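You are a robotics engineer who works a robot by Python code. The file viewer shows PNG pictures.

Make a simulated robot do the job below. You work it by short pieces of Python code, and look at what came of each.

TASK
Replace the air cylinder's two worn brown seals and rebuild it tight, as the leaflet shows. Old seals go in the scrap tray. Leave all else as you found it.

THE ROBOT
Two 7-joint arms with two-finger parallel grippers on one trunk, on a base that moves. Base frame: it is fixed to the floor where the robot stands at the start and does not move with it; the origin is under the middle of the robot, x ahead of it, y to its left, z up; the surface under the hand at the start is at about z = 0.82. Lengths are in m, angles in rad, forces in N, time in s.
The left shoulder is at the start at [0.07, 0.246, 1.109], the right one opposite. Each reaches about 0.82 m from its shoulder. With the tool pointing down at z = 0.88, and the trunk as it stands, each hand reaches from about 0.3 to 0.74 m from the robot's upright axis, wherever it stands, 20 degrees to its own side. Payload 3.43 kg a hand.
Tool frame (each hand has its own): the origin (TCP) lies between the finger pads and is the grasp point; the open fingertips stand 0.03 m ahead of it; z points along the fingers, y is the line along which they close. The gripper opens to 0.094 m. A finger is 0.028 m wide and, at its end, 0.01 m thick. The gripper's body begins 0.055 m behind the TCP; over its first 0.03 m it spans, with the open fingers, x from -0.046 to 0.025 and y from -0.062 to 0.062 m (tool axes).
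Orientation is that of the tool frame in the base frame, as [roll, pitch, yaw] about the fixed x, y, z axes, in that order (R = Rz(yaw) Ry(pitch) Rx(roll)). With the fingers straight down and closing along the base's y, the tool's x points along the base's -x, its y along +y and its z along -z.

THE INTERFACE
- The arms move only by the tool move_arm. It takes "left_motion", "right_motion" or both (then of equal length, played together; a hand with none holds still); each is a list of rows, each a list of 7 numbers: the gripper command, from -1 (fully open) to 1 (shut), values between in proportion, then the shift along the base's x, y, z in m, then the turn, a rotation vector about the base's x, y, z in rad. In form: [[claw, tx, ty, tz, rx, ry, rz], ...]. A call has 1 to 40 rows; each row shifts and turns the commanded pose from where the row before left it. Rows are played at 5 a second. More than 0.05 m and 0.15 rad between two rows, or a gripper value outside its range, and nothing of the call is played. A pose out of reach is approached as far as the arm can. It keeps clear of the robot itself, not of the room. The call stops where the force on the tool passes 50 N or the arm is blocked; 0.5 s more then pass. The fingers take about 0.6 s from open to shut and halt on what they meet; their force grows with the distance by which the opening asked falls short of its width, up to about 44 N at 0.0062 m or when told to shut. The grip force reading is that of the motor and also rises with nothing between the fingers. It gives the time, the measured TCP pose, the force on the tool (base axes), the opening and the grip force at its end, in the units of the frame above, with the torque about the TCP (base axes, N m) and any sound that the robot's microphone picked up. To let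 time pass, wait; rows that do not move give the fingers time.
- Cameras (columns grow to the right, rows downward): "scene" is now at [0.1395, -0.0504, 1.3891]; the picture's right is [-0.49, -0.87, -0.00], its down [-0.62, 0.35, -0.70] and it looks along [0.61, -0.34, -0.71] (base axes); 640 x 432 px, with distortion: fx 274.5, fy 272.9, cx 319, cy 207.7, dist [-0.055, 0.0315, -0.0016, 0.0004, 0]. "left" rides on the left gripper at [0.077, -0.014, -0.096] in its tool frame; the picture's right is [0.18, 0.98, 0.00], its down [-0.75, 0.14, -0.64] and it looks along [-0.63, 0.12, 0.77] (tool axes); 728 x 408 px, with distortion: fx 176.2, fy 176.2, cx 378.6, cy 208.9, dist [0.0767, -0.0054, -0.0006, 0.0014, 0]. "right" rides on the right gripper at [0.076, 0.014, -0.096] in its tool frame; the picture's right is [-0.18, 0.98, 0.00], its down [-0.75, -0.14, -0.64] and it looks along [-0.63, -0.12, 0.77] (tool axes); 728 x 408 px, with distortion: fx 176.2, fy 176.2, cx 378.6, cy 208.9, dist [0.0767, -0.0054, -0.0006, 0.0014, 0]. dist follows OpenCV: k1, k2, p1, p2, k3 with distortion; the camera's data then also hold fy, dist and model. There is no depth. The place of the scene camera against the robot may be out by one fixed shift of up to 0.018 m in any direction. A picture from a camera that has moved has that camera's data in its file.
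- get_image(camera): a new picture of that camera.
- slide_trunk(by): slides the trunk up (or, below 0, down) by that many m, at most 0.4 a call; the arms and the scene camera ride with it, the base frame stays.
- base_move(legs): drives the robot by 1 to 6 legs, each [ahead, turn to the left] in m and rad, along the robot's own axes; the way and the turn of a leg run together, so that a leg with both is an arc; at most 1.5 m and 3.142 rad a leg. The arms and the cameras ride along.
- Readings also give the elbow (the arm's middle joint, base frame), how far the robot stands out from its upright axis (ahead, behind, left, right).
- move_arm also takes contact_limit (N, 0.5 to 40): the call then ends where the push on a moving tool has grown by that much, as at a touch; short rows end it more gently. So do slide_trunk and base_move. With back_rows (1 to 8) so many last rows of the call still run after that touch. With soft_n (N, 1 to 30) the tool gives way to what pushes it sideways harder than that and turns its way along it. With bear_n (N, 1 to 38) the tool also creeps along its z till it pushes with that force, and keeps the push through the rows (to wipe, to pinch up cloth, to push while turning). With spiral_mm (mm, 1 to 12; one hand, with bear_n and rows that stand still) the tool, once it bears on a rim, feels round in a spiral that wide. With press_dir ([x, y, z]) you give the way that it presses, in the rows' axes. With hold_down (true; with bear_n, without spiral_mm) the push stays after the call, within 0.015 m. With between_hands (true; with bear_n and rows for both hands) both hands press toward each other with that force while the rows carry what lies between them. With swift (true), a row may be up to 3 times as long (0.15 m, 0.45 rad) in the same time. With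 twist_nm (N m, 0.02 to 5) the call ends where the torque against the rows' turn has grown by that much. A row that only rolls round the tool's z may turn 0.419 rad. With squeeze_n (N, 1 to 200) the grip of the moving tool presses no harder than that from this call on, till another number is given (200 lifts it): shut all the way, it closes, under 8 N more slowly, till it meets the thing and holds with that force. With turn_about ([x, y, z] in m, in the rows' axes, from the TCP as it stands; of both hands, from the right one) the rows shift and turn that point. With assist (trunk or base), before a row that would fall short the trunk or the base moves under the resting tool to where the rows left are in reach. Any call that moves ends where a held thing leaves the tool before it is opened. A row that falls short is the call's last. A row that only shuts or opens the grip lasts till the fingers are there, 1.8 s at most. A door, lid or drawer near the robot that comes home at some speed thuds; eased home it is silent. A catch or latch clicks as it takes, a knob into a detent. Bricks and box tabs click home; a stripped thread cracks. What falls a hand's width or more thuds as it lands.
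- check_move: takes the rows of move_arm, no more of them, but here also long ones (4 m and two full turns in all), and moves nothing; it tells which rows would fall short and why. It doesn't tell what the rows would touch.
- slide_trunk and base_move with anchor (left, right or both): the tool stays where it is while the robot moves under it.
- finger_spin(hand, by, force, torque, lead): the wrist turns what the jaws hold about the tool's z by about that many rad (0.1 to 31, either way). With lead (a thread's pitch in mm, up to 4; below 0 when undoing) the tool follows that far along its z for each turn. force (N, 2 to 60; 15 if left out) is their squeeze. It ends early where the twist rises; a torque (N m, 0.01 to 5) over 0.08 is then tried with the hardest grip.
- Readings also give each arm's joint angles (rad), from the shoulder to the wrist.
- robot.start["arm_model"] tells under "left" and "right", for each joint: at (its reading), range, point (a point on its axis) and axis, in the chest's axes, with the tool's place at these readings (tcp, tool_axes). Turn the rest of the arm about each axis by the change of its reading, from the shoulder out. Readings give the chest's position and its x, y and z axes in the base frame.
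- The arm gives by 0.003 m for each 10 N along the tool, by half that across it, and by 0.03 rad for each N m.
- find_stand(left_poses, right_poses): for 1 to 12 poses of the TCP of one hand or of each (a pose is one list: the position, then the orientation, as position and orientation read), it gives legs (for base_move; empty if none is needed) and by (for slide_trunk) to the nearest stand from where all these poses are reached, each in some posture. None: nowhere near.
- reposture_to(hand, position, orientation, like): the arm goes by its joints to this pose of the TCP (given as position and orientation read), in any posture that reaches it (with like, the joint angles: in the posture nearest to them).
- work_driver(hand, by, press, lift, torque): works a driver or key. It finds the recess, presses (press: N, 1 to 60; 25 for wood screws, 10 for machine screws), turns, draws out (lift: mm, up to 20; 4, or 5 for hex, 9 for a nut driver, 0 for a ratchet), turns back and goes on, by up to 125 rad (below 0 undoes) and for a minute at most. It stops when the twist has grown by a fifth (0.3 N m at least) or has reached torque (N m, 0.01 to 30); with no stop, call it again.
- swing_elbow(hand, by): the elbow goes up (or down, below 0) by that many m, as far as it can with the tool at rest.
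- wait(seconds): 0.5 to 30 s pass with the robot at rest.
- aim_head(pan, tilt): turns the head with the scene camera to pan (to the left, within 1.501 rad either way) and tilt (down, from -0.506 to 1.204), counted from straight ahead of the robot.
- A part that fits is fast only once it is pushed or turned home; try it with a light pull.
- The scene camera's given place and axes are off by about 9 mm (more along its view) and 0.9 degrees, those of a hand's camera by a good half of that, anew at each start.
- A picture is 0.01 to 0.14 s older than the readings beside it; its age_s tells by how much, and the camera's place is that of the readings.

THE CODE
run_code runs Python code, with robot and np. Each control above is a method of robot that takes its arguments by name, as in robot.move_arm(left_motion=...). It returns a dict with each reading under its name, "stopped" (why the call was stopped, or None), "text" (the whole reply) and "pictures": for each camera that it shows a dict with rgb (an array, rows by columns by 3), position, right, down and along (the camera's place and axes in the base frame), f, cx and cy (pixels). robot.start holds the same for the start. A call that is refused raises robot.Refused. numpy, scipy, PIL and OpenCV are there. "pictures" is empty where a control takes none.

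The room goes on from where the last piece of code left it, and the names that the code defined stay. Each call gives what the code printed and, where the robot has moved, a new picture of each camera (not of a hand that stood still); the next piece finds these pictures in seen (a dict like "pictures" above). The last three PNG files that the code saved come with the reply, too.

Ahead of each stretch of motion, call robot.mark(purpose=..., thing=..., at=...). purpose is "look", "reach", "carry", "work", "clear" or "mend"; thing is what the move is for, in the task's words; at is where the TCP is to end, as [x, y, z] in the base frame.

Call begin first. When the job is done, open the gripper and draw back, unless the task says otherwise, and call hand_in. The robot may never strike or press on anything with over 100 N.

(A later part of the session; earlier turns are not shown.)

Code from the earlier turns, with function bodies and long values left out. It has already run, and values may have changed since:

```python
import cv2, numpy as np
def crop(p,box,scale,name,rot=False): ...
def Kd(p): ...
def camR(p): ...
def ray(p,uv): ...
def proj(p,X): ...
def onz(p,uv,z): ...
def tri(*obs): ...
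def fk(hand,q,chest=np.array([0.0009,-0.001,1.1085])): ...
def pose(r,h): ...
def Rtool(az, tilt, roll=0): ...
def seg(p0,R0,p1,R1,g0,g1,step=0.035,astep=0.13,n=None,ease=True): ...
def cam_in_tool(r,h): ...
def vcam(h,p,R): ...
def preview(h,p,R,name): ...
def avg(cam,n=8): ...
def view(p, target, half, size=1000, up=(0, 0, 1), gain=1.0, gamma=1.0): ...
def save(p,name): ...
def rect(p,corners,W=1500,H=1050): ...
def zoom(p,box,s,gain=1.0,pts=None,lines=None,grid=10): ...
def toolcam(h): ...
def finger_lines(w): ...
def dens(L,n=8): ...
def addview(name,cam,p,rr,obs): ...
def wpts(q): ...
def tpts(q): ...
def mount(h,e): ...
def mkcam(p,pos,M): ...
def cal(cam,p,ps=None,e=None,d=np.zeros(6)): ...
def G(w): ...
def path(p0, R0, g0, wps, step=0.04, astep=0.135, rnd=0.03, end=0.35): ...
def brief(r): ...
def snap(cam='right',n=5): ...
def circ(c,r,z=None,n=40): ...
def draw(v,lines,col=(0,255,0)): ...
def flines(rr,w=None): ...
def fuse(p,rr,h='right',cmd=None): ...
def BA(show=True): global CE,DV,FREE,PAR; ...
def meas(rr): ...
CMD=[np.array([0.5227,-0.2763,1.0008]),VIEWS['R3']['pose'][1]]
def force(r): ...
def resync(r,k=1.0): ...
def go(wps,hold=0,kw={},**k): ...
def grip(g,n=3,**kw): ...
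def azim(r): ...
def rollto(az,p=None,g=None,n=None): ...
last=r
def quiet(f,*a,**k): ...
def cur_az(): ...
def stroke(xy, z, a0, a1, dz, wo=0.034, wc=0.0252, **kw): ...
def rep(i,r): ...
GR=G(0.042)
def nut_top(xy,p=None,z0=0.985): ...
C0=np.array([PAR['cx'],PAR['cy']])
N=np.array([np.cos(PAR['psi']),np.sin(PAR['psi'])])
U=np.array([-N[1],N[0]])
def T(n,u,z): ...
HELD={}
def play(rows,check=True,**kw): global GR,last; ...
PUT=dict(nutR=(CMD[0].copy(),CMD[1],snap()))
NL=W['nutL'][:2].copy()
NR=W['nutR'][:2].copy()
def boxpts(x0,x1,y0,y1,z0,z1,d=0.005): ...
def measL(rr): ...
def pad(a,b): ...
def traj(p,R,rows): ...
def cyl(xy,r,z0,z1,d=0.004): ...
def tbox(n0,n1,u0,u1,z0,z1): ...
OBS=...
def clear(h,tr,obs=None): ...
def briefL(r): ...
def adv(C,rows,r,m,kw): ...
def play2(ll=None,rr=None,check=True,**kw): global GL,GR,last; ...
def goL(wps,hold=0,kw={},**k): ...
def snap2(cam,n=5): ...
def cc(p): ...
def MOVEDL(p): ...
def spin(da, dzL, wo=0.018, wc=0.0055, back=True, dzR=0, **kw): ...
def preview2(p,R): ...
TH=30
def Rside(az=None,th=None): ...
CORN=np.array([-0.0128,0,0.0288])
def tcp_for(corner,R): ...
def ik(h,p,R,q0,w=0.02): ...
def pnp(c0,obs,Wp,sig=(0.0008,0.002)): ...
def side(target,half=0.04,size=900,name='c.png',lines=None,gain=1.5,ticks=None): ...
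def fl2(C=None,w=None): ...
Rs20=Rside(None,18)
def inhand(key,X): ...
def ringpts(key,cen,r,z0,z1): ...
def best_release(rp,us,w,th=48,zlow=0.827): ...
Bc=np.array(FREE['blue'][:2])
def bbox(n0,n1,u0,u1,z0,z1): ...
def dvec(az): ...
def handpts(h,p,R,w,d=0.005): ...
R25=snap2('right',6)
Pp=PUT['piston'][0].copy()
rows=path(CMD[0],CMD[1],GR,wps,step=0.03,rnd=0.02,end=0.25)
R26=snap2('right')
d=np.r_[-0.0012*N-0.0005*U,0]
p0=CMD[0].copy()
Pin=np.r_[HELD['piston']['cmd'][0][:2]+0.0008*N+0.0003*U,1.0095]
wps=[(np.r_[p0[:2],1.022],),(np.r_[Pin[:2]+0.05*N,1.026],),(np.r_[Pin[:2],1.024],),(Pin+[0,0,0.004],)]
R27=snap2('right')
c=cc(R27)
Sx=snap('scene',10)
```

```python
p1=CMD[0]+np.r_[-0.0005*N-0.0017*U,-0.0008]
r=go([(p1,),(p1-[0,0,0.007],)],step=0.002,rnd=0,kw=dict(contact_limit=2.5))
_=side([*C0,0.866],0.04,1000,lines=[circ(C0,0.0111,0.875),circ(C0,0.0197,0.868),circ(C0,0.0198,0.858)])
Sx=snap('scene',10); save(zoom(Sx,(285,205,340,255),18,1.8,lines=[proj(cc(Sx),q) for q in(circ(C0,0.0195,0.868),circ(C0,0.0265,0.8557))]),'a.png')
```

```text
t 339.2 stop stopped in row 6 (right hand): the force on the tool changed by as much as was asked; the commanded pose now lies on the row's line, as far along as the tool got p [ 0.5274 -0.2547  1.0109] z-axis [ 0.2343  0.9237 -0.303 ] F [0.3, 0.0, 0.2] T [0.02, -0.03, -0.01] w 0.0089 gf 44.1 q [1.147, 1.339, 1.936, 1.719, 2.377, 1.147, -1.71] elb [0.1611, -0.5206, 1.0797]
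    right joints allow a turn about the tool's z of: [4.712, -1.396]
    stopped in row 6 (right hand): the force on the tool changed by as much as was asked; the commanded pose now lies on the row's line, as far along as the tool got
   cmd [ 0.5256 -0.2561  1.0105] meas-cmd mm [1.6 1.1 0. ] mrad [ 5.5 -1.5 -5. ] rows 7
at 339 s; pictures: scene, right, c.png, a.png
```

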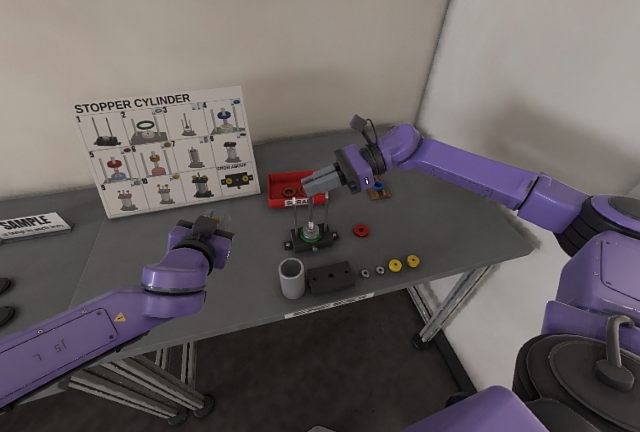

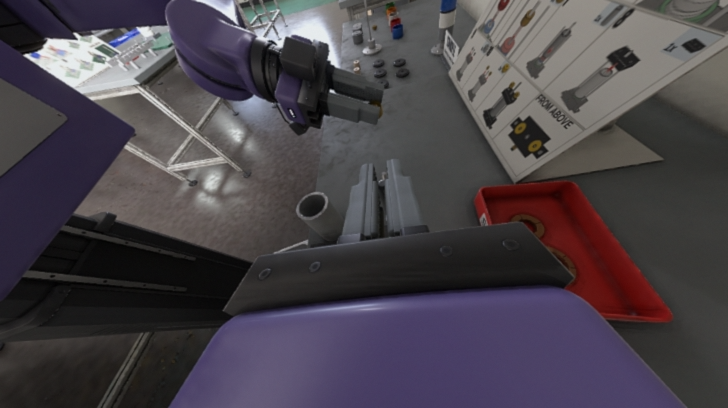

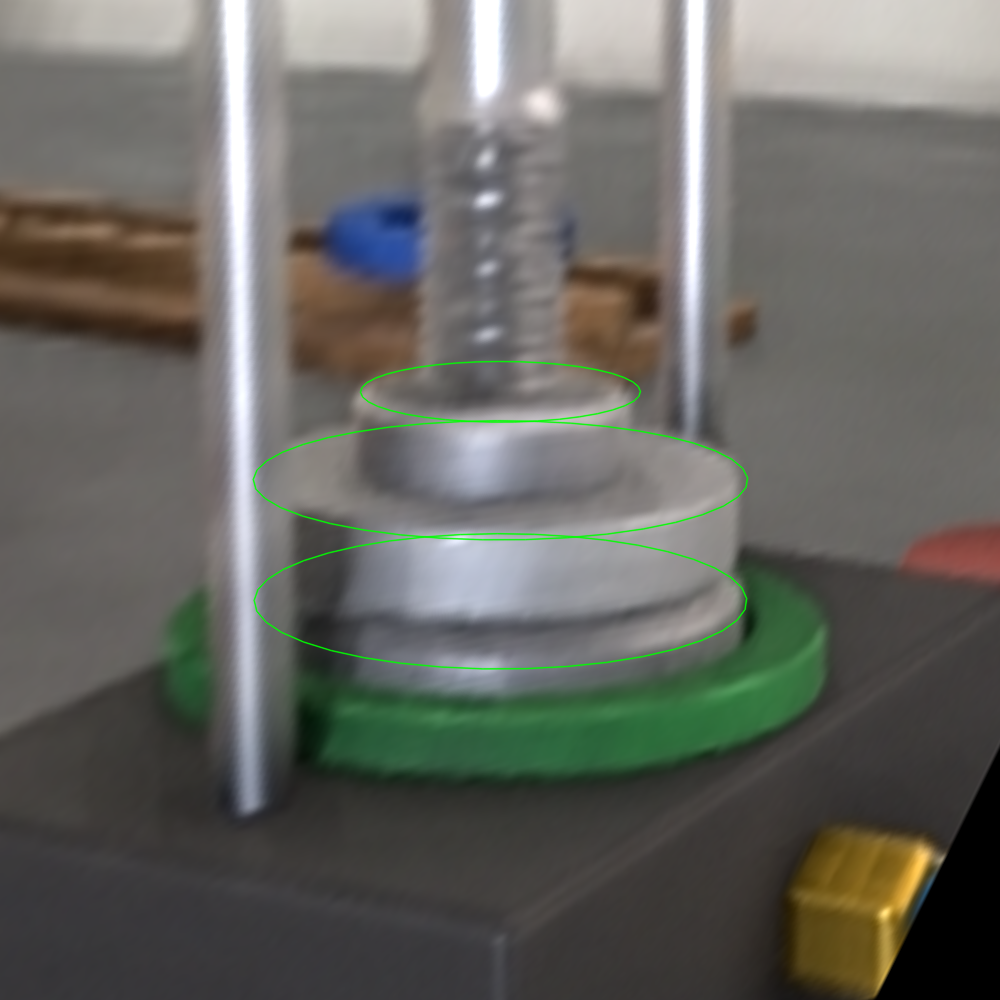

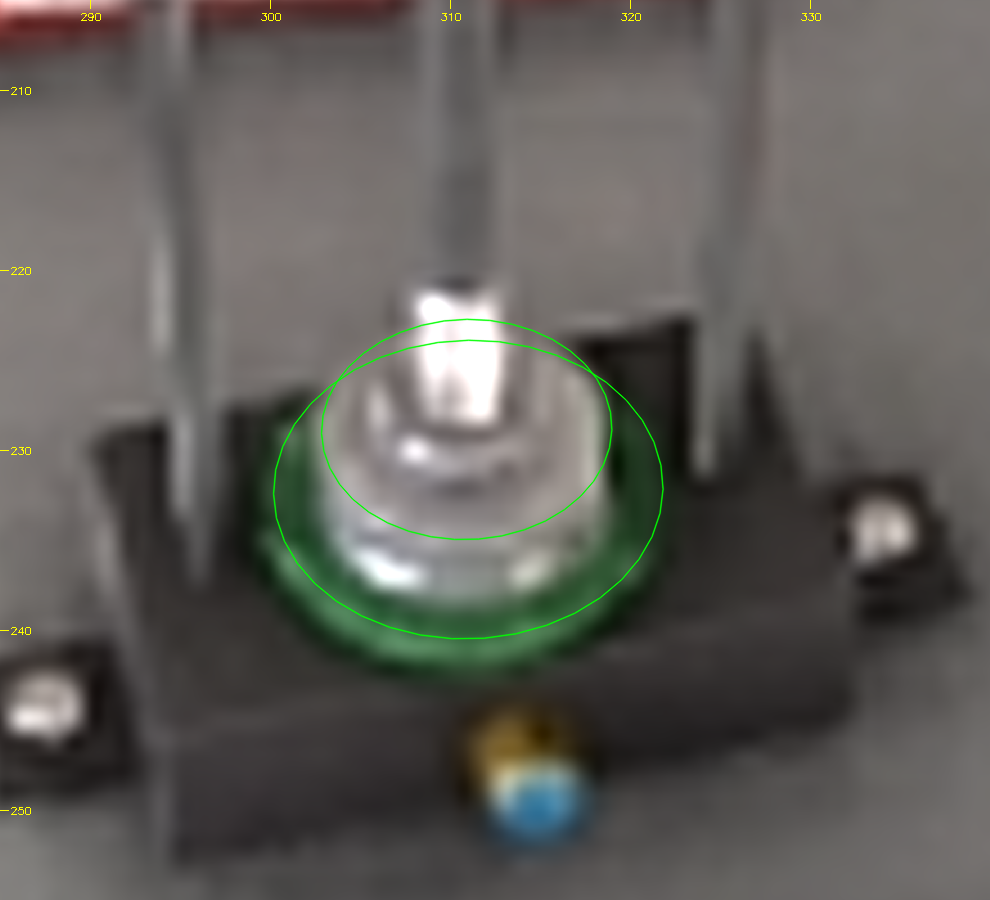

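```python
robot.mark(purpose="clear",thing="piston",at=(CMD[0]+np.r_[-0.05*U,0.01]).tolist())
r=grip(G(0.028),1)
OBS['rod']=cyl(C0,.005,.87,1.0095,.002); OBS['flange']=cyl(C0,.02,.86,0.868)
azB,thB=30,19; RB=Rside(azB,thB); PB=tcp_for(np.r_[Bc+0.0045*dvec(azB)+0.0004*dvec(azB+90),0.8346],RB)
print({k:v for k,v in clear('right',[(PB,RB,0.054),(PB,RB,0.039)]).items() if k in('table','board','ridges','red')})
p0=CMD[0].copy()
wps=[(p0+np.r_[-0.05*U,0.01],),(np.r_[(p0[:2]+PB[:2])/2+[0,-0.03],0.98],Rside(52,thB),G(0.054)),(PB+[0,0,0.06],RB),(PB+[0,0,0.025],)]
rows=path(CMD[0],CMD[1],GR,wps,step=0.035,rnd=0.03)
print(clear('right',traj(*CMD,rows)))
robot.mark(purpose="reach",thing="new blue seal",at=PB.tolist())
r=play(rows+[[rows[-1][0],0,0,0,0,0,0]])
R28=snap2('right',6); c=cc(R28)
save(zoom(R28,(330,140,450,240),9,1.8,lines=[proj(c,circ(Bc,0.020,0.8405)),proj(c,circ(Bc,0.0115,0.8405))]),'b.png')
_=side([*Bc,0.845],0.06,900,lines=fl2()+[circ(Bc,0.02,0.8407),circ(Bc,0.02,0.8337)])
```

```text
t 339.7 stop None p [ 0.5258 -0.2543  1.0091] z-axis [ 0.2343  0.9237 -0.303 ] F [0.0, -0.3, -0.6] T [0.04, -0.01, -0.02] w 0.028 gf 0.1 q [1.147, 1.34, 1.936, 1.724, 2.377, 1.143, -1.709] elb [0.1593, -0.5179, 1.0829]
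    right_mean force: [-0.08, -0.18, 0.42]
    right joints allow a turn about the tool's z of: [4.712, -1.396]
   cmd [ 0.5256 -0.2561  1.0105] meas-cmd mm [ 0.3  1.8 -1. ] mrad [ 5.  -2.6 -4.5] rows 1
{'table': 0.01, 'red': 0.105, 'board': 0.0082, 'ridges': 0.0008}
{'table': 0.035, 'tieL': 0.043, 'tieR': 0.0172, 'rod': 0.0081, 'barrel': 0.1293, 'base': 0.1318, 'tray': 0.1168, 'flange': 0.1234, 'red': 0.1128, 'lug': 0.1427, 'board': 0.0332, 'ridges': 0.0257, 'blue': 0.0188}
t 342.7 stop None p [ 0.5963 -0.5184  0.88  ] z-axis [ 0.8174  0.4726 -0.3295] F [0.5, 0.4, 0.0] T [-0.01, 0.0, 0.01] w 0.0541 gf 0.0 q [0.871, 1.381, 1.908, 1.232, 2.88, 0.754, -1.953] elb [0.1377, -0.5244, 1.0646]
    right joints allow a turn about the tool's z of: [4.887, -1.222]
   cmd [ 0.5959 -0.5174  0.8811] meas-cmd mm [ 0.5 -1.2 -0.6] mrad [-3.8  1.3 -0.1] rows 13
at 343 s; pictures: scene, right, b.png, c.png
```

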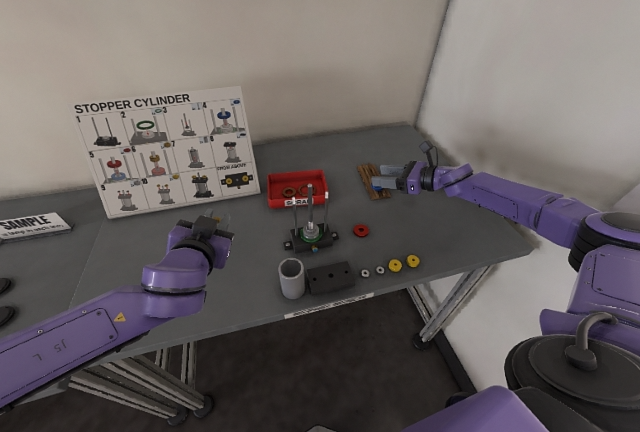

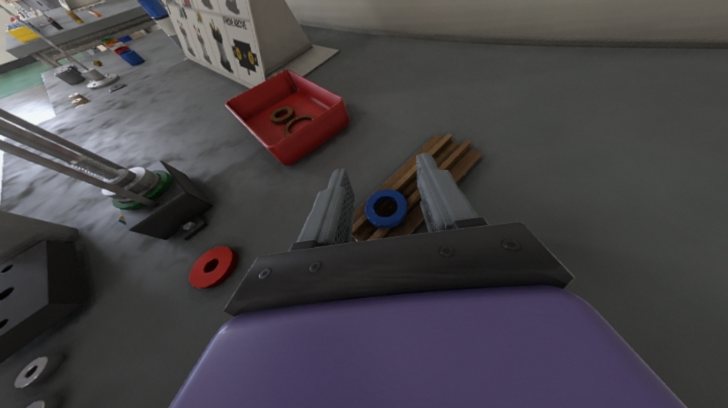

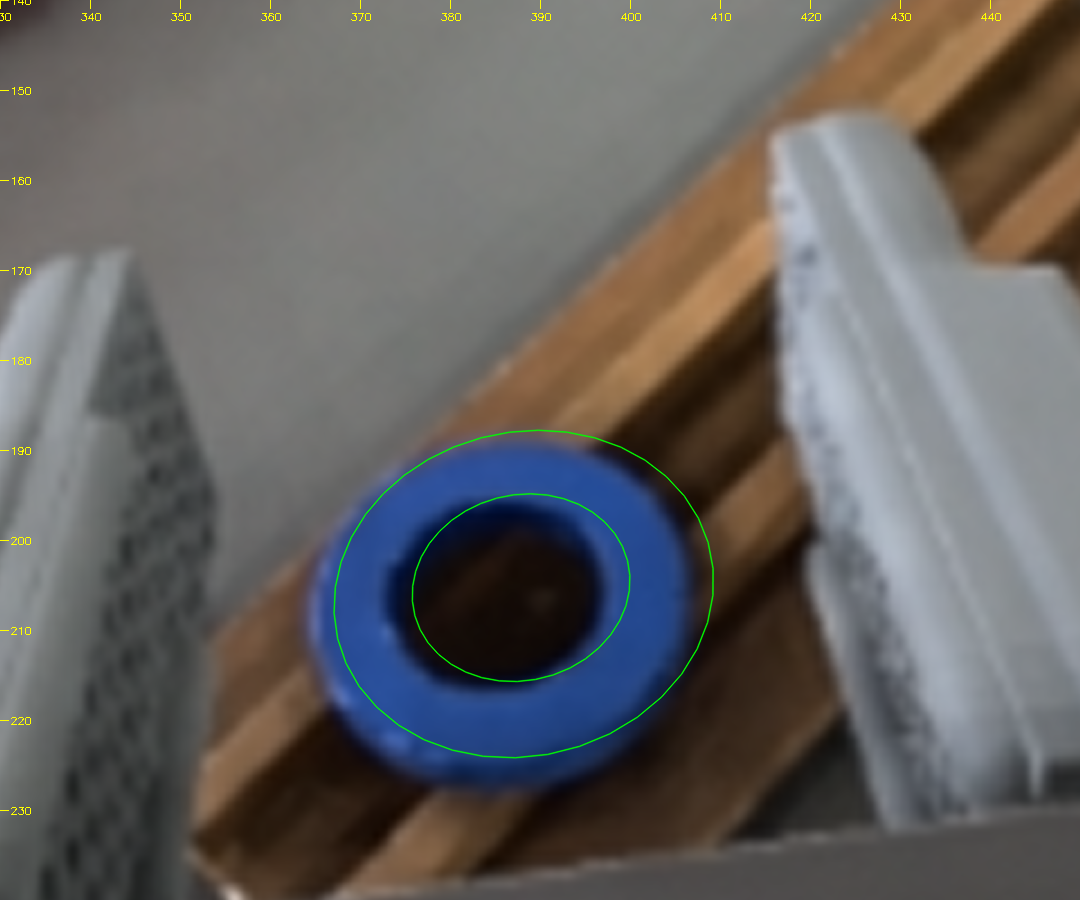

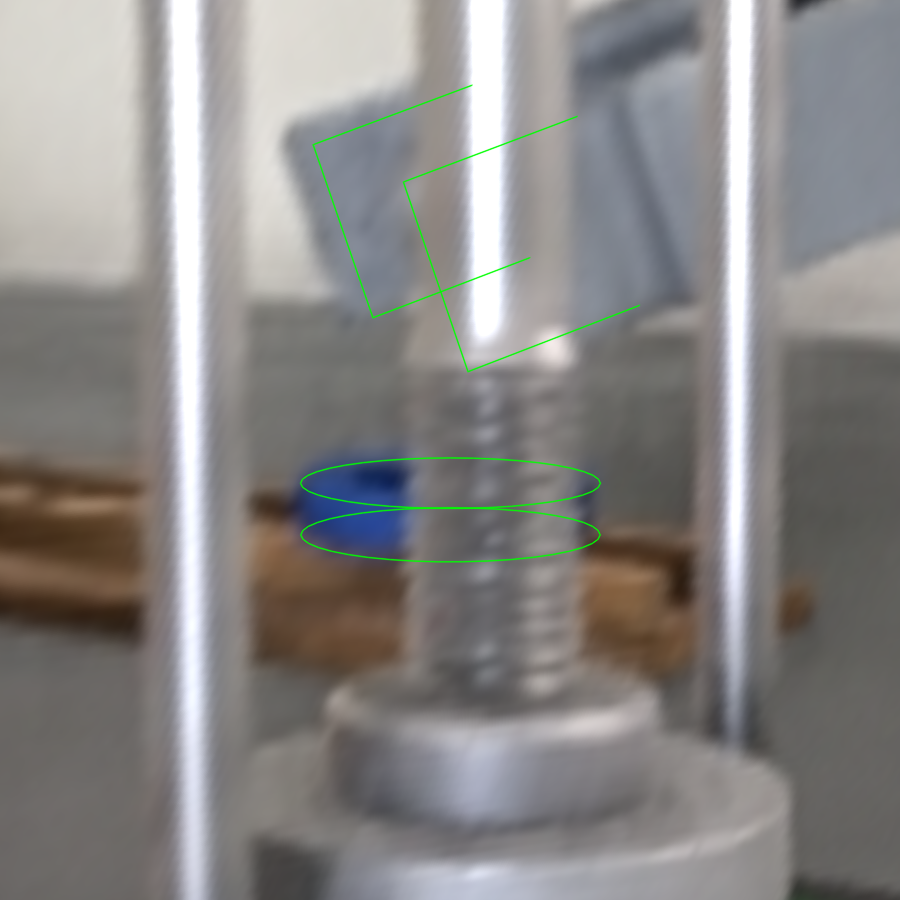

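```python
X=onz(c,(385.0,206.3),0.8407); ps=R28['ps']; corner=ps[0]+ps[1].apply(CORN)
e=X[:2]-corner[:2]; print(X,'along',e@dvec(azB),'lat',e@dvec(azB+90),corner)
PB2=np.r_[CMD[0][:2]+(e@dvec(azB+90))*dvec(azB+90)+(e@dvec(azB)+0.0045)*dvec(azB),PB[2]]
r=go([(PB2+[0,0,0.012],),(PB2,)],step=0.005,kw=dict(contact_limit=3))
R29=snap2('right',6); c=cc(R29); ps=R29['ps']; cen=ps[0]+ps[1].apply(CORN)-np.r_[0.0045*dvec(azB),0]
save(zoom(R29,(330,140,450,240),9,1.8,lines=[proj(c,circ(cen,0.020,0.8407)),proj(c,circ(cen,0.0115,0.8407))]),'b.png')
_=side([*Bc,0.845],0.06,900,lines=fl2()+[circ(Bc,0.02,0.8407),circ(Bc,0.02,0.8337)])
```

```text
[ 0.6098 -0.5068  0.8407] along -0.0055990328199382235 lat 0.0032621144452996444 [ 0.6162 -0.5068  0.8595]
t 345.0 stop stopped in row 7 (right hand): the force on the tool changed by as much as was asked; the commanded pose now lies on the row's line, as far along as the tool got p [ 0.5938 -0.5137  0.8562] z-axis [ 0.8195  0.4702 -0.3276] F [-0.4, -0.2, 1.6] T [-0.04, -0.04, 0.02] w 0.0541 gf 0.0 q [0.714, 1.342, 2.049, 1.21, 2.88, 0.752, -1.998] elb [0.1418, -0.5212, 1.053]
    right joints allow a turn about the tool's z of: [4.887, -1.047]
    stopped in row 7 (right hand): the force on the tool changed by as much as was asked; the commanded pose now lies on the row's line, as far along as the tool got
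   cmd [ 0.5933 -0.5151  0.8566] meas-cmd mm [0.5 1.1 0. ] mrad [-3.2 -0.2 -1.4] rows 7
at 345 s; pictures: scene, right, b.png, c.png
```

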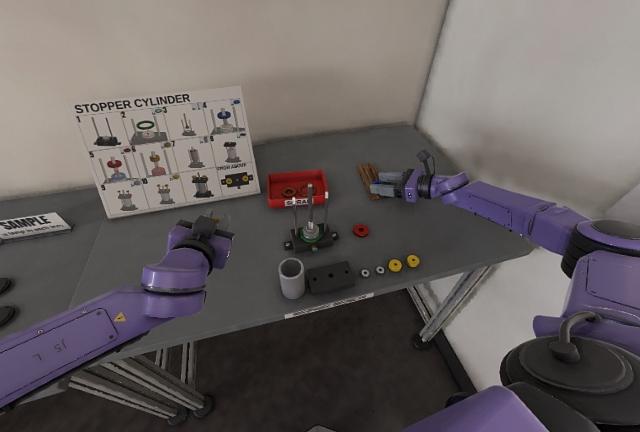

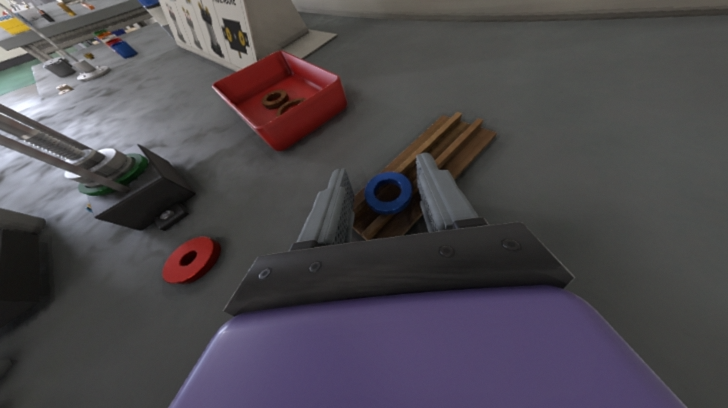

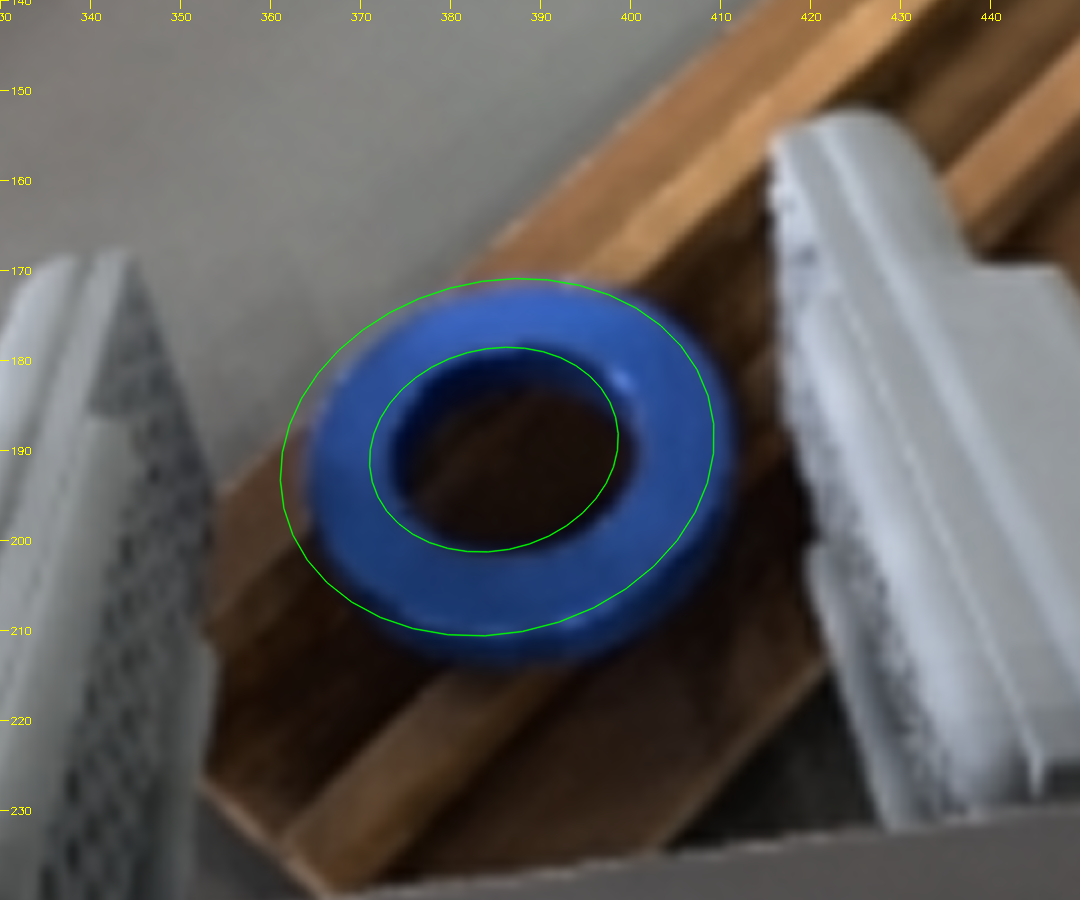

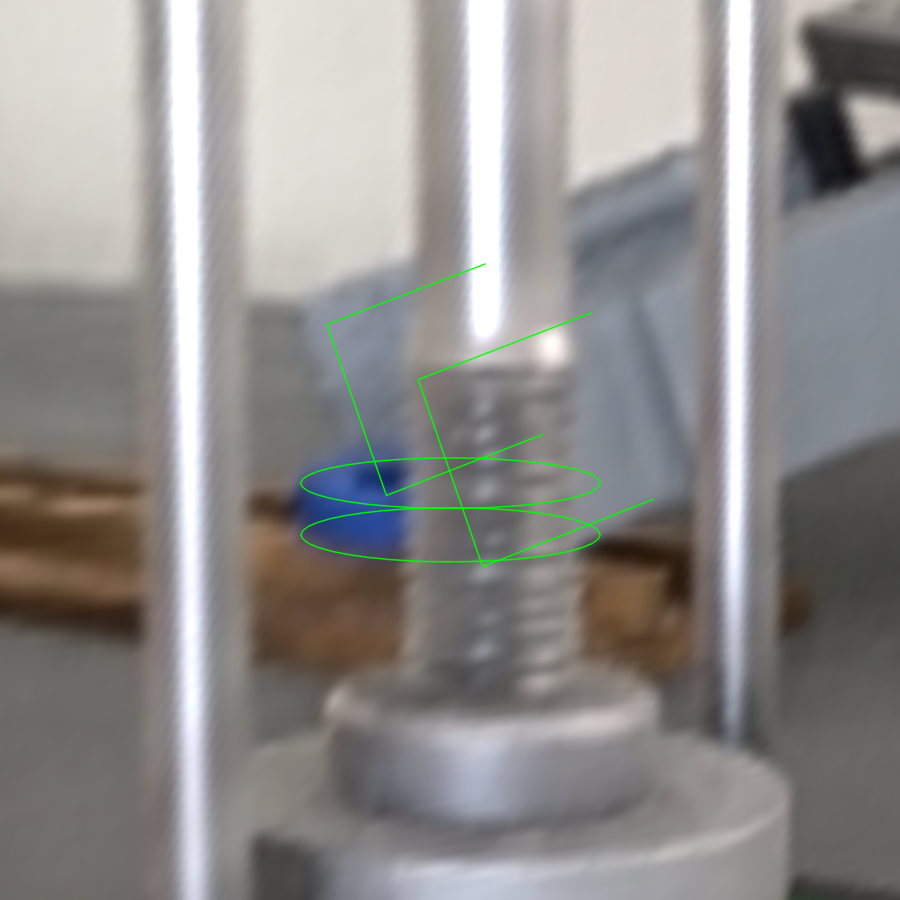

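```python
import inspect
p=snap2('right'); save(p,'a.png'); s=snap('scene'); save(s,'b.png')
print({k:last[k] for k in last if k.startswith('right') })
```

```text
{'right_position': [0.5938, -0.5137, 0.8562], 'right_orientation': [3.133, -1.237, 0.53], 'right_wrist_force': [-0.4, -0.2, 1.6], 'right_wrist_torque': [-0.04, -0.04, 0.02], 'right_gripper_width': 0.0541, 'right_finger_force': 0.0, 'right_joint angles': [0.714, 1.342, 2.049, 1.21, 2.88, 0.752, -1.998], 'right_elbow': [0.1418, -0.5212, 1.053], "right joints allow a turn about the tool's z of": [4.887, -1.047]}
at 345 s; pictures: a.png, b.png
```

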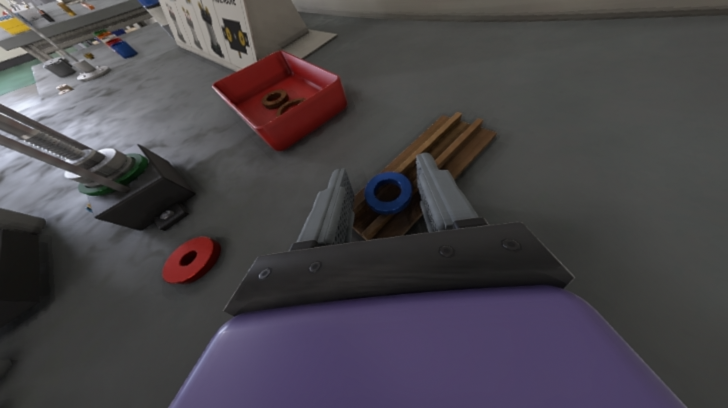

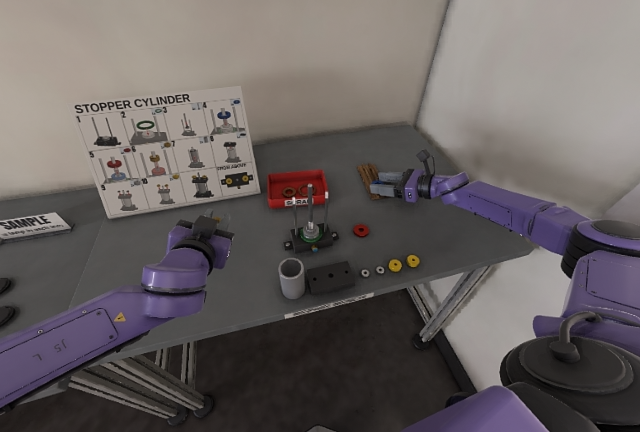

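```python
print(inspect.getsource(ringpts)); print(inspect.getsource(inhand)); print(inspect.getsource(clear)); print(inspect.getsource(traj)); print(OBS)
print(CORN, TH)
c=cc(p); cor=CMD[0]+CMD[1].apply(CORN); print(cor)
v=view(c,cor+[0,0,0.003],0.045,900,gain=1.6); save(draw(v,fl2()),'c.png')
```

```text
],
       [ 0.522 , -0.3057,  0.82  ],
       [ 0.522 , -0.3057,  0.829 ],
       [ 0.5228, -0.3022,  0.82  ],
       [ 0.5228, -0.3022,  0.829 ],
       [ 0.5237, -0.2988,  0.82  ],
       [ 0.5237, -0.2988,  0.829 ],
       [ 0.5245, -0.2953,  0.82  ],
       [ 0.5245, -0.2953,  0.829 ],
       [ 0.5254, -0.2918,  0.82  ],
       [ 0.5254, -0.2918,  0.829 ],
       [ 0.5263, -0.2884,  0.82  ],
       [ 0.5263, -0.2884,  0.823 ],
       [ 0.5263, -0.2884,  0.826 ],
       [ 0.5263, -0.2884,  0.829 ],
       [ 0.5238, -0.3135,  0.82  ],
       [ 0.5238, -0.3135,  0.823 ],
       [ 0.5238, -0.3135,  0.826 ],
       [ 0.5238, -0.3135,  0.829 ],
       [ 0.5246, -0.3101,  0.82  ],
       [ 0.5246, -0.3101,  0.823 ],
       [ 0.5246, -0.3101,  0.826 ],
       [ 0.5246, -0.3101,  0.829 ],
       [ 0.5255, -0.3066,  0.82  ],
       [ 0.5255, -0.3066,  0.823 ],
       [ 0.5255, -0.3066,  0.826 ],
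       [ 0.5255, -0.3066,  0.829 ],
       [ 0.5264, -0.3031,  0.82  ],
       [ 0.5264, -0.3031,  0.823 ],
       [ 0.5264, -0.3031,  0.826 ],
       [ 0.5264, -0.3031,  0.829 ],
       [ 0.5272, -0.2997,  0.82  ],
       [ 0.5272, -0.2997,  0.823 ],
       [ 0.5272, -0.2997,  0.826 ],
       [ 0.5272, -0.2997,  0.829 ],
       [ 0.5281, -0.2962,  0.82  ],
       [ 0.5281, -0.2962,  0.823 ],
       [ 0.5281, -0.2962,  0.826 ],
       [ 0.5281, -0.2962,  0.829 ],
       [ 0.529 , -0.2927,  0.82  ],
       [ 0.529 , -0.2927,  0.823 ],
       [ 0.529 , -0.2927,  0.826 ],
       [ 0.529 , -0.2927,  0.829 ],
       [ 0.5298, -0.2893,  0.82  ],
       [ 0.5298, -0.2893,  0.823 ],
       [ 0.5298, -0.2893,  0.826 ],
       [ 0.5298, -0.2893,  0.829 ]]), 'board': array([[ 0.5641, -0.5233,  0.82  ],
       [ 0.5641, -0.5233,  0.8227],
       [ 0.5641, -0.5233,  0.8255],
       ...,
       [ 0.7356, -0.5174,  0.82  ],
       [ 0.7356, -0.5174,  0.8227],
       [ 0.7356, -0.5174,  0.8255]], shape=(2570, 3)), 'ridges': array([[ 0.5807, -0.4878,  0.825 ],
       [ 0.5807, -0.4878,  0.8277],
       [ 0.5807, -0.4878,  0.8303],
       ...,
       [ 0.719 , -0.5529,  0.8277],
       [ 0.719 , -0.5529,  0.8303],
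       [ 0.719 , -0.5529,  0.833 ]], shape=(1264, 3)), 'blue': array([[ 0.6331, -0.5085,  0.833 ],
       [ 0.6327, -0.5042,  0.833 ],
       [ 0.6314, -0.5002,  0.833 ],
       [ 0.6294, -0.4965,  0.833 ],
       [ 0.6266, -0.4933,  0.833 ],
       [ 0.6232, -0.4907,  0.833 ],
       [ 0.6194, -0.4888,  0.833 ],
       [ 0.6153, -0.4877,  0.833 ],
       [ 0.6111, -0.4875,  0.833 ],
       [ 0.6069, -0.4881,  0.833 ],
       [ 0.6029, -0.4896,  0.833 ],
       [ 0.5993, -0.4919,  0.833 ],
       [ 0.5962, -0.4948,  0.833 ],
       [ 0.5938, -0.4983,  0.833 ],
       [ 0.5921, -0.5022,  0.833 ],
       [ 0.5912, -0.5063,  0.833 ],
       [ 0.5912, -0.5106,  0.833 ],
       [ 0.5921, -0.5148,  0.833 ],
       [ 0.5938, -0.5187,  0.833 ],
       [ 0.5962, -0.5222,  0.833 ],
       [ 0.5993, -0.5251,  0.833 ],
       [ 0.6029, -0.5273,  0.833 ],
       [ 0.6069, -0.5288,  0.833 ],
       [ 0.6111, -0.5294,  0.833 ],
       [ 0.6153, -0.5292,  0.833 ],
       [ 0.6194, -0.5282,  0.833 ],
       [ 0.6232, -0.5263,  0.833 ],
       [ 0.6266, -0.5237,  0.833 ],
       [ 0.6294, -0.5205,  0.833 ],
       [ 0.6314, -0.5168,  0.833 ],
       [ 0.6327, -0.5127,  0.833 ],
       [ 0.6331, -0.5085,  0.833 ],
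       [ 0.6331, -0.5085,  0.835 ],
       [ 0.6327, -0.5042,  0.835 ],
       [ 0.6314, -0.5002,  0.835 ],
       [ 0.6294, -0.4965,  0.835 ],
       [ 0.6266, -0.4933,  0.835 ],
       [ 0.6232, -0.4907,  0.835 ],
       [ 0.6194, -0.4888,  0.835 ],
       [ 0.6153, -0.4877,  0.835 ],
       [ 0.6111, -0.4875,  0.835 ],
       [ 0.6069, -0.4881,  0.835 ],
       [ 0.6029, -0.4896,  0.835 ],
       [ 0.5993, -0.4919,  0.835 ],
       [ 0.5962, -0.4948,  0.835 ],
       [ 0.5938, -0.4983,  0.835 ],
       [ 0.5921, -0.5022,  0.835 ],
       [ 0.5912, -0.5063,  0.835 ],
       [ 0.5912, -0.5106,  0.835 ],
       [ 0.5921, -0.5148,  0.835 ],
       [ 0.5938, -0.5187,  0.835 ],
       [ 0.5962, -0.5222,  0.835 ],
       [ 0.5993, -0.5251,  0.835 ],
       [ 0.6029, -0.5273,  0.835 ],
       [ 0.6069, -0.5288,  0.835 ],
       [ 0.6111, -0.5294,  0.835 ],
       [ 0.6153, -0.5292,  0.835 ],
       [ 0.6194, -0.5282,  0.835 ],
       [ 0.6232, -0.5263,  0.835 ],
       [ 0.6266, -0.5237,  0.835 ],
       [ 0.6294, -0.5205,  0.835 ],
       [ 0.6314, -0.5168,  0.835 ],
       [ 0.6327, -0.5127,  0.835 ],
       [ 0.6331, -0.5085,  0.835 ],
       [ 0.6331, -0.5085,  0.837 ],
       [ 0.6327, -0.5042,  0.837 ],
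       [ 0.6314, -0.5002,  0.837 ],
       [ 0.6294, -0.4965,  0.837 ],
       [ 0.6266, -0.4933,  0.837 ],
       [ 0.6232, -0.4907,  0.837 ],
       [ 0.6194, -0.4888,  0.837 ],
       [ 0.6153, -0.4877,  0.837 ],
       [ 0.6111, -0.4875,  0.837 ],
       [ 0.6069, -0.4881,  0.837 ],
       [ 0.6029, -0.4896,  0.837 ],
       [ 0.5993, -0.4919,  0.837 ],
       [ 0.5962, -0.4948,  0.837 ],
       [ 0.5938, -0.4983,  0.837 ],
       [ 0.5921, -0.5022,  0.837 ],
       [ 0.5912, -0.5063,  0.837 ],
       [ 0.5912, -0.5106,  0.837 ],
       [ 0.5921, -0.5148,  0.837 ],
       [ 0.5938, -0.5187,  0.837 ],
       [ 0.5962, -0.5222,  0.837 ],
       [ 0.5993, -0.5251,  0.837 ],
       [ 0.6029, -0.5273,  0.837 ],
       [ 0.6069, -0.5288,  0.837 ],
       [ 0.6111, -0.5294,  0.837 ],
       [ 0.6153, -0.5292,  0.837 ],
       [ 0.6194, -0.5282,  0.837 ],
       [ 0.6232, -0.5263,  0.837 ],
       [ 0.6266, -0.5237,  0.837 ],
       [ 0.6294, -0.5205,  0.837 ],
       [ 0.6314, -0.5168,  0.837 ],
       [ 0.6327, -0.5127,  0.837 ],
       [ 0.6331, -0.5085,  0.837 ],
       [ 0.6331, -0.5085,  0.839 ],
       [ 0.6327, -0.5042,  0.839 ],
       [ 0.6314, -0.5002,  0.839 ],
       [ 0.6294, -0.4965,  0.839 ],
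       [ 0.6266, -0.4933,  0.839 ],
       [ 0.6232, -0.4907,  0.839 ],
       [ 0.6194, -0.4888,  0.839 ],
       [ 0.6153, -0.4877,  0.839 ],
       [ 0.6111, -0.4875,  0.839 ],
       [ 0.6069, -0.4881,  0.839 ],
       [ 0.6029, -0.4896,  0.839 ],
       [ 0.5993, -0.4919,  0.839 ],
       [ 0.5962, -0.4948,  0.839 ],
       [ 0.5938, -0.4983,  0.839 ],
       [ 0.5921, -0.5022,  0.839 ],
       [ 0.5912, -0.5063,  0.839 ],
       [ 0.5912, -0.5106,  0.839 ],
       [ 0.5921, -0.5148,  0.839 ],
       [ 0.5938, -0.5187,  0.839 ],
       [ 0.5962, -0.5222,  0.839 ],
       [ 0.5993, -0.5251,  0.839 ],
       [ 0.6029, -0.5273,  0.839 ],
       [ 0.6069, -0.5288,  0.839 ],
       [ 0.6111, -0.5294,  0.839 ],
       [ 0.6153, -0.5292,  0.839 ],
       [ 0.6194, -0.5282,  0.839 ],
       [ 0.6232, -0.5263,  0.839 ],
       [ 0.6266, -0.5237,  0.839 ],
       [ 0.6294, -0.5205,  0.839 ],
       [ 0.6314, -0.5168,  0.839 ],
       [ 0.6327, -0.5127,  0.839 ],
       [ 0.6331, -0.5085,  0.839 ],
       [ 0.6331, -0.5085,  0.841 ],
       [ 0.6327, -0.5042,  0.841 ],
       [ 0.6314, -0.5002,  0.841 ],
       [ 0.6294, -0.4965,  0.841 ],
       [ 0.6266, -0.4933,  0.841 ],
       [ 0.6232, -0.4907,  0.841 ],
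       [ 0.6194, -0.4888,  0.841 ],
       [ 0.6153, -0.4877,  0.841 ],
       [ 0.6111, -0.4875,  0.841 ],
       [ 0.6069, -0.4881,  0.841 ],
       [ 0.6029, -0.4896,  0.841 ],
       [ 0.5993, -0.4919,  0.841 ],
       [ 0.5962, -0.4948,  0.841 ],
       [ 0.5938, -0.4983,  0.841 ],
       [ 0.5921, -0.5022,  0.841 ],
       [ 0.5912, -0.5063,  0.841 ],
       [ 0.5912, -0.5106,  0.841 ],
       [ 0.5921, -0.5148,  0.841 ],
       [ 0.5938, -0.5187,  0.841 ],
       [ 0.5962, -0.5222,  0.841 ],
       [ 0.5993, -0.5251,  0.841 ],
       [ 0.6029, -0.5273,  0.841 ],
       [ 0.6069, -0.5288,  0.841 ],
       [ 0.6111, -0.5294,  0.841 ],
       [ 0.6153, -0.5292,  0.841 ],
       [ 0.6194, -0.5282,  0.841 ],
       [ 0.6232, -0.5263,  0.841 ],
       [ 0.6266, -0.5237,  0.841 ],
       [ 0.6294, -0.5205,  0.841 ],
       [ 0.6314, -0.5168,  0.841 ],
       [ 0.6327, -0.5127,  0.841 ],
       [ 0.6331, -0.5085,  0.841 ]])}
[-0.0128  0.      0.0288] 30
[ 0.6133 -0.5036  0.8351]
at 345 s; pictures: c.png
```

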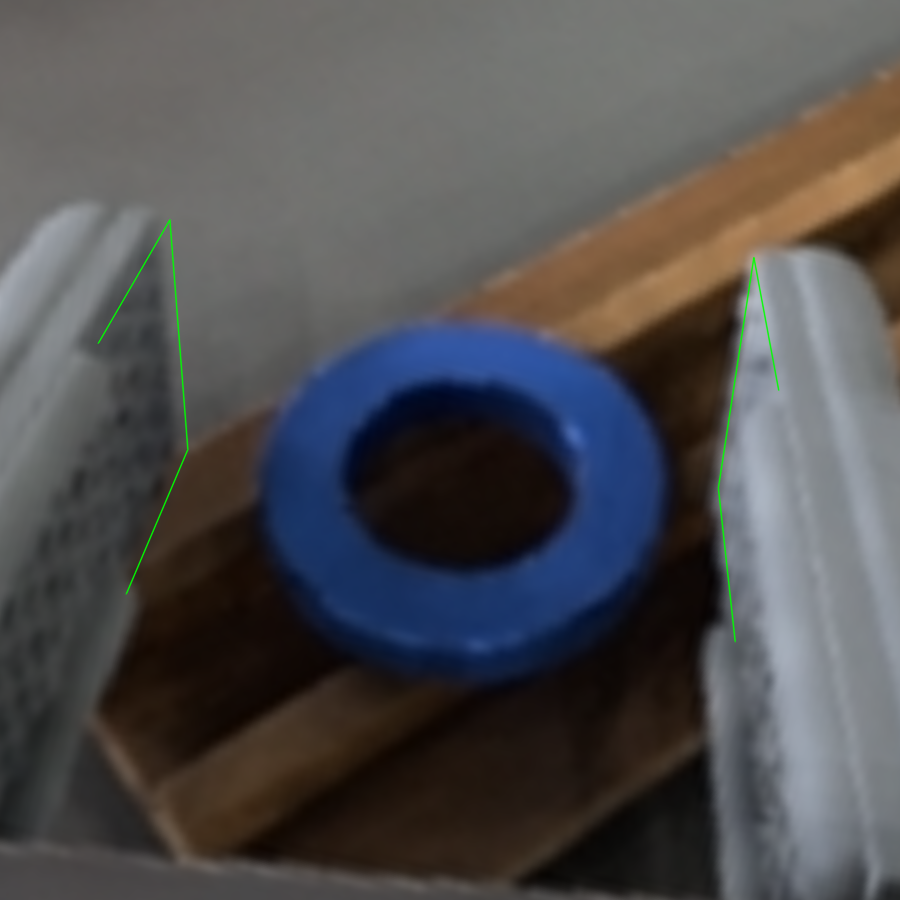

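```python
def fitring(v,pts,z):
    X=np.array([onz(v,q,z) for q in pts])[:,:2]
    A=np.c_[2*X,np.ones(len(X))]; b=(X**2).sum(1); s=np.linalg.lstsq(A,b,rcond=None)[0]
    return s[:2],np.sqrt(s[2]+s[0]**2+s[1]**2)
inner=[(345,470),(380,405),(460,379),(545,405),(582,470),(545,545),(465,572),(385,548)]
outer=[(262,480),(320,365),(460,322),(610,365),(668,480),(600,605),(465,650),(330,607)]
for z in(0.838,0.841,0.844):
    for nm,pts in(('in',inner),('out',outer)):
        cen,r=fitring(v,pts,z); d=cen-cor[:2]
        print(z,nm,cen,r,'along',d@dvec(azB)[:2],'left',d@dvec(azB+90)[:2])
```

```text
0.838 in [ 0.612  -0.5061] 0.011869984568980434 along -0.002361224556827093 left -0.0015200604519623974
0.838 out [ 0.6121 -0.5062] 0.020219912604653674 along -0.00230790332125152 left -0.0016808384546161347
0.841 in [ 0.6101 -0.5074] 0.011571594690848518 along -0.004623061196466724 left -0.0016941525905714008
0.841 out [ 0.6102 -0.5075] 0.019711620683744834 along -0.004571080360013553 left -0.0018508889259053296
0.844 in [ 0.6082 -0.5087] 0.011273204812737005 along -0.006884897836097968 left -0.0018682447291616588
0.844 out [ 0.6083 -0.5088] 0.01920332876284277 along -0.006834257398777671 left -0.0020209393971837054
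at 345 s; pictures: none, as the robot has not moved
```

```python
tgt=CMD[0]-0.0015*np.r_[dvec(azB+90)[:2],0]+[0,0,0.0004]
robot.mark(purpose='reach',thing='blue seal',at=tgt.tolist())
d=tgt-CMD[0]
r=play([[G(0.048),*d,0,0,0],[G(0.0355),0,0,0,0,0,0],[G(0.0355),0,0,0,0,0,0],[G(0.0355),0,0,0,0,0,0]],check=False)
p=snap2('right'); c=cc(p); cor=CMD[0]+CMD[1].apply(CORN)
v=view(c,cor+[0,0,0.003],0.045,900,gain=1.6); save(draw(v,fl2()),'c.png')
```

```text
t 345.8 stop None p [ 0.5952 -0.5155  0.8573] z-axis [ 0.8195  0.4702 -0.3276] F [0.1, 0.8, 0.1] T [-0.01, 0.02, 0.02] w 0.0384 gf 21.6 q [0.719, 1.337, 2.047, 1.199, 2.871, 0.759, -1.995] elb [0.1392, -0.5188, 1.0523]
    right_mean force: [-0.2, -0.05, 0.55]
    right joints allow a turn about the tool's z of: [4.887, -1.047]
   cmd [ 0.594  -0.5164  0.857 ] meas-cmd mm [0.9 0.7 0.1] mrad [-3.6  0.5 -1.3] rows 4
at 346 s; pictures: scene, right, c.png
```

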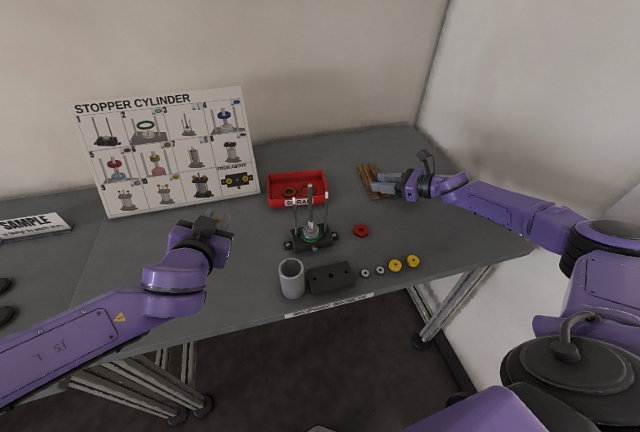

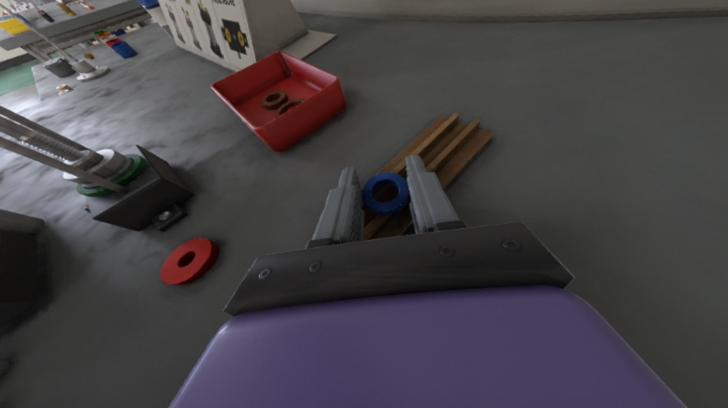

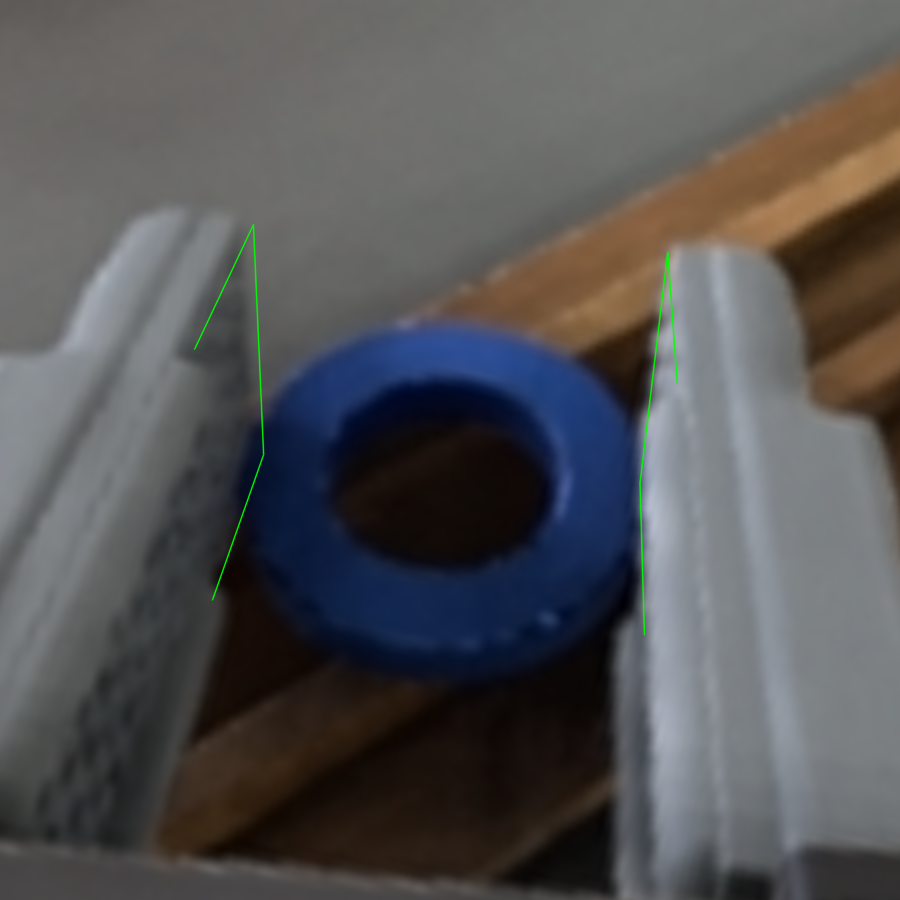

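```python
print({k:list(HELD[k].keys()) for k in HELD})
HELD['blue']=dict(cmd=[CMD[0].copy(),CMD[1]],pic=p)
cenB=cor[:2]-0.0038*dvec(azB)[:2]
RPB=ringpts('blue',[*cenB,0],0.02,0.834,0.841)
cb=inhand('blue',[[*cenB,0.834]])[0]; print('ring bottom centre in tool',cb)
RS=Rside(None,19)
def tcp_ring(xyz,R=RS,c=cb): return np.array(xyz)-R.apply(c)
topB=tcp_ring([*C0[:2],1.0175]); print(topB)
for k in OBS: print(k,OBS[k].min(0),OBS[k].max(0))
wps=[(CMD[0]+[0,0,0.05],None,None),(np.array([0.55,-0.36,1.045]),Rside(62,19),None),(topB+[0,0,0.004],RS,None),(topB,RS,None)]
rows=path(CMD[0],CMD[1],GR,wps); print(len(rows)); print(robot.check_move(right_motion=rows)['text'])
tr=traj(CMD[0],CMD[1],rows)
print(clear('right',tr[2:],{k:OBS[k] for k in('tieL','tieR','rod','tray','base')}))
for q,R,w in tr: print(q.round(3),(q+R.apply(cb)).round(4))
```

```text
{'nutR': ['pic', 'cmd'], 'nutL': ['pic', 'cmd'], 'spR': ['pic', 'cmd'], 'spL': ['pic', 'cmd'], 'plate': ['pic', 'cmd'], 'plate2': ['pic', 'cmd', 'left'], 'barrel': ['pic', 'cmd'], 'barrel2': ['pic', 'cmd', 'left'], 'brass': ['pic', 'cmd'], 'brass_top': ['pic', 'cmd'], 'red': ['pic', 'cmd'], 'red_top': ['pic', 'cmd', 'left'], 'oldp': ['pic', 'cmd'], 'piston': ['pic', 'cmd', 'left'], 'oldb': ['pic', 'cmd'], 'green': ['pic', 'cmd']}
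ring bottom centre in tool [-0.0155 -0.      0.0257]
[ 0.5261 -0.2587  1.0405]
tieL [ 0.5364 -0.2083  0.85  ] [ 0.5424 -0.2023  0.982 ]
tieR [ 0.5191 -0.2778  0.85  ] [ 0.5251 -0.2718  0.982 ]
rod [ 0.5257 -0.2449  0.87  ] [ 0.5357 -0.2352  1.009 ]
barrel [ 0.4062 -0.168   0.82  ] [ 0.4562 -0.1182  0.906 ]
base [ 0.492  -0.2934  0.82  ] [ 0.5695 -0.1867  0.85  ]
tray [ 0.6271 -0.3869  0.822 ] [ 0.8015 -0.1886  0.858 ]
flange [ 0.5107 -0.2599  0.86  ] [ 0.5507 -0.2201  0.868 ]
red [ 0.4772 -0.392   0.822 ] [ 0.5191 -0.3501  0.828 ]
lug [ 0.5024 -0.3135  0.82  ] [ 0.5298 -0.2839  0.829 ]
board [ 0.5641 -0.5759  0.82  ] [ 0.7356 -0.4648  0.8255]
ridges [ 0.5732 -0.5595  0.825 ] [ 0.7266 -0.4812  0.833 ]
blue [ 0.5912 -0.5294  0.833 ] [ 0.6331 -0.4875  0.841 ]
11
every row is in reach
{'table': 0.0876, 'tieL': 0.0491, 'tieR': 0.0406, 'rod': 0.0161, 'tray': 0.12, 'base': 0.1505}
[ 0.594 -0.516  0.875] [ 0.6107 -0.5068  0.8519]
[ 0.593 -0.511  0.905] [ 0.6092 -0.5016  0.8819]
[ 0.585 -0.486  0.934] [ 0.601  -0.4747  0.9108]
[ 0.577 -0.457  0.959] [ 0.5916 -0.444   0.9365]
[ 0.569 -0.428  0.985] [ 0.582  -0.4135  0.9622]
[ 0.561 -0.399  1.011] [ 0.5722 -0.3831  0.9879]
[ 0.553 -0.369  1.035] [ 0.5623 -0.3523  1.012 ]
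[ 0.544 -0.334  1.045] [ 0.5518 -0.3165  1.0218]
[ 0.535 -0.295  1.045] [ 0.541  -0.2772  1.0217]
[ 0.527 -0.263  1.044] [ 0.5321 -0.2442  1.0207]
[ 0.526 -0.259  1.04 ] [ 0.5307 -0.24    1.0175]
at 346 s; pictures: scene
```

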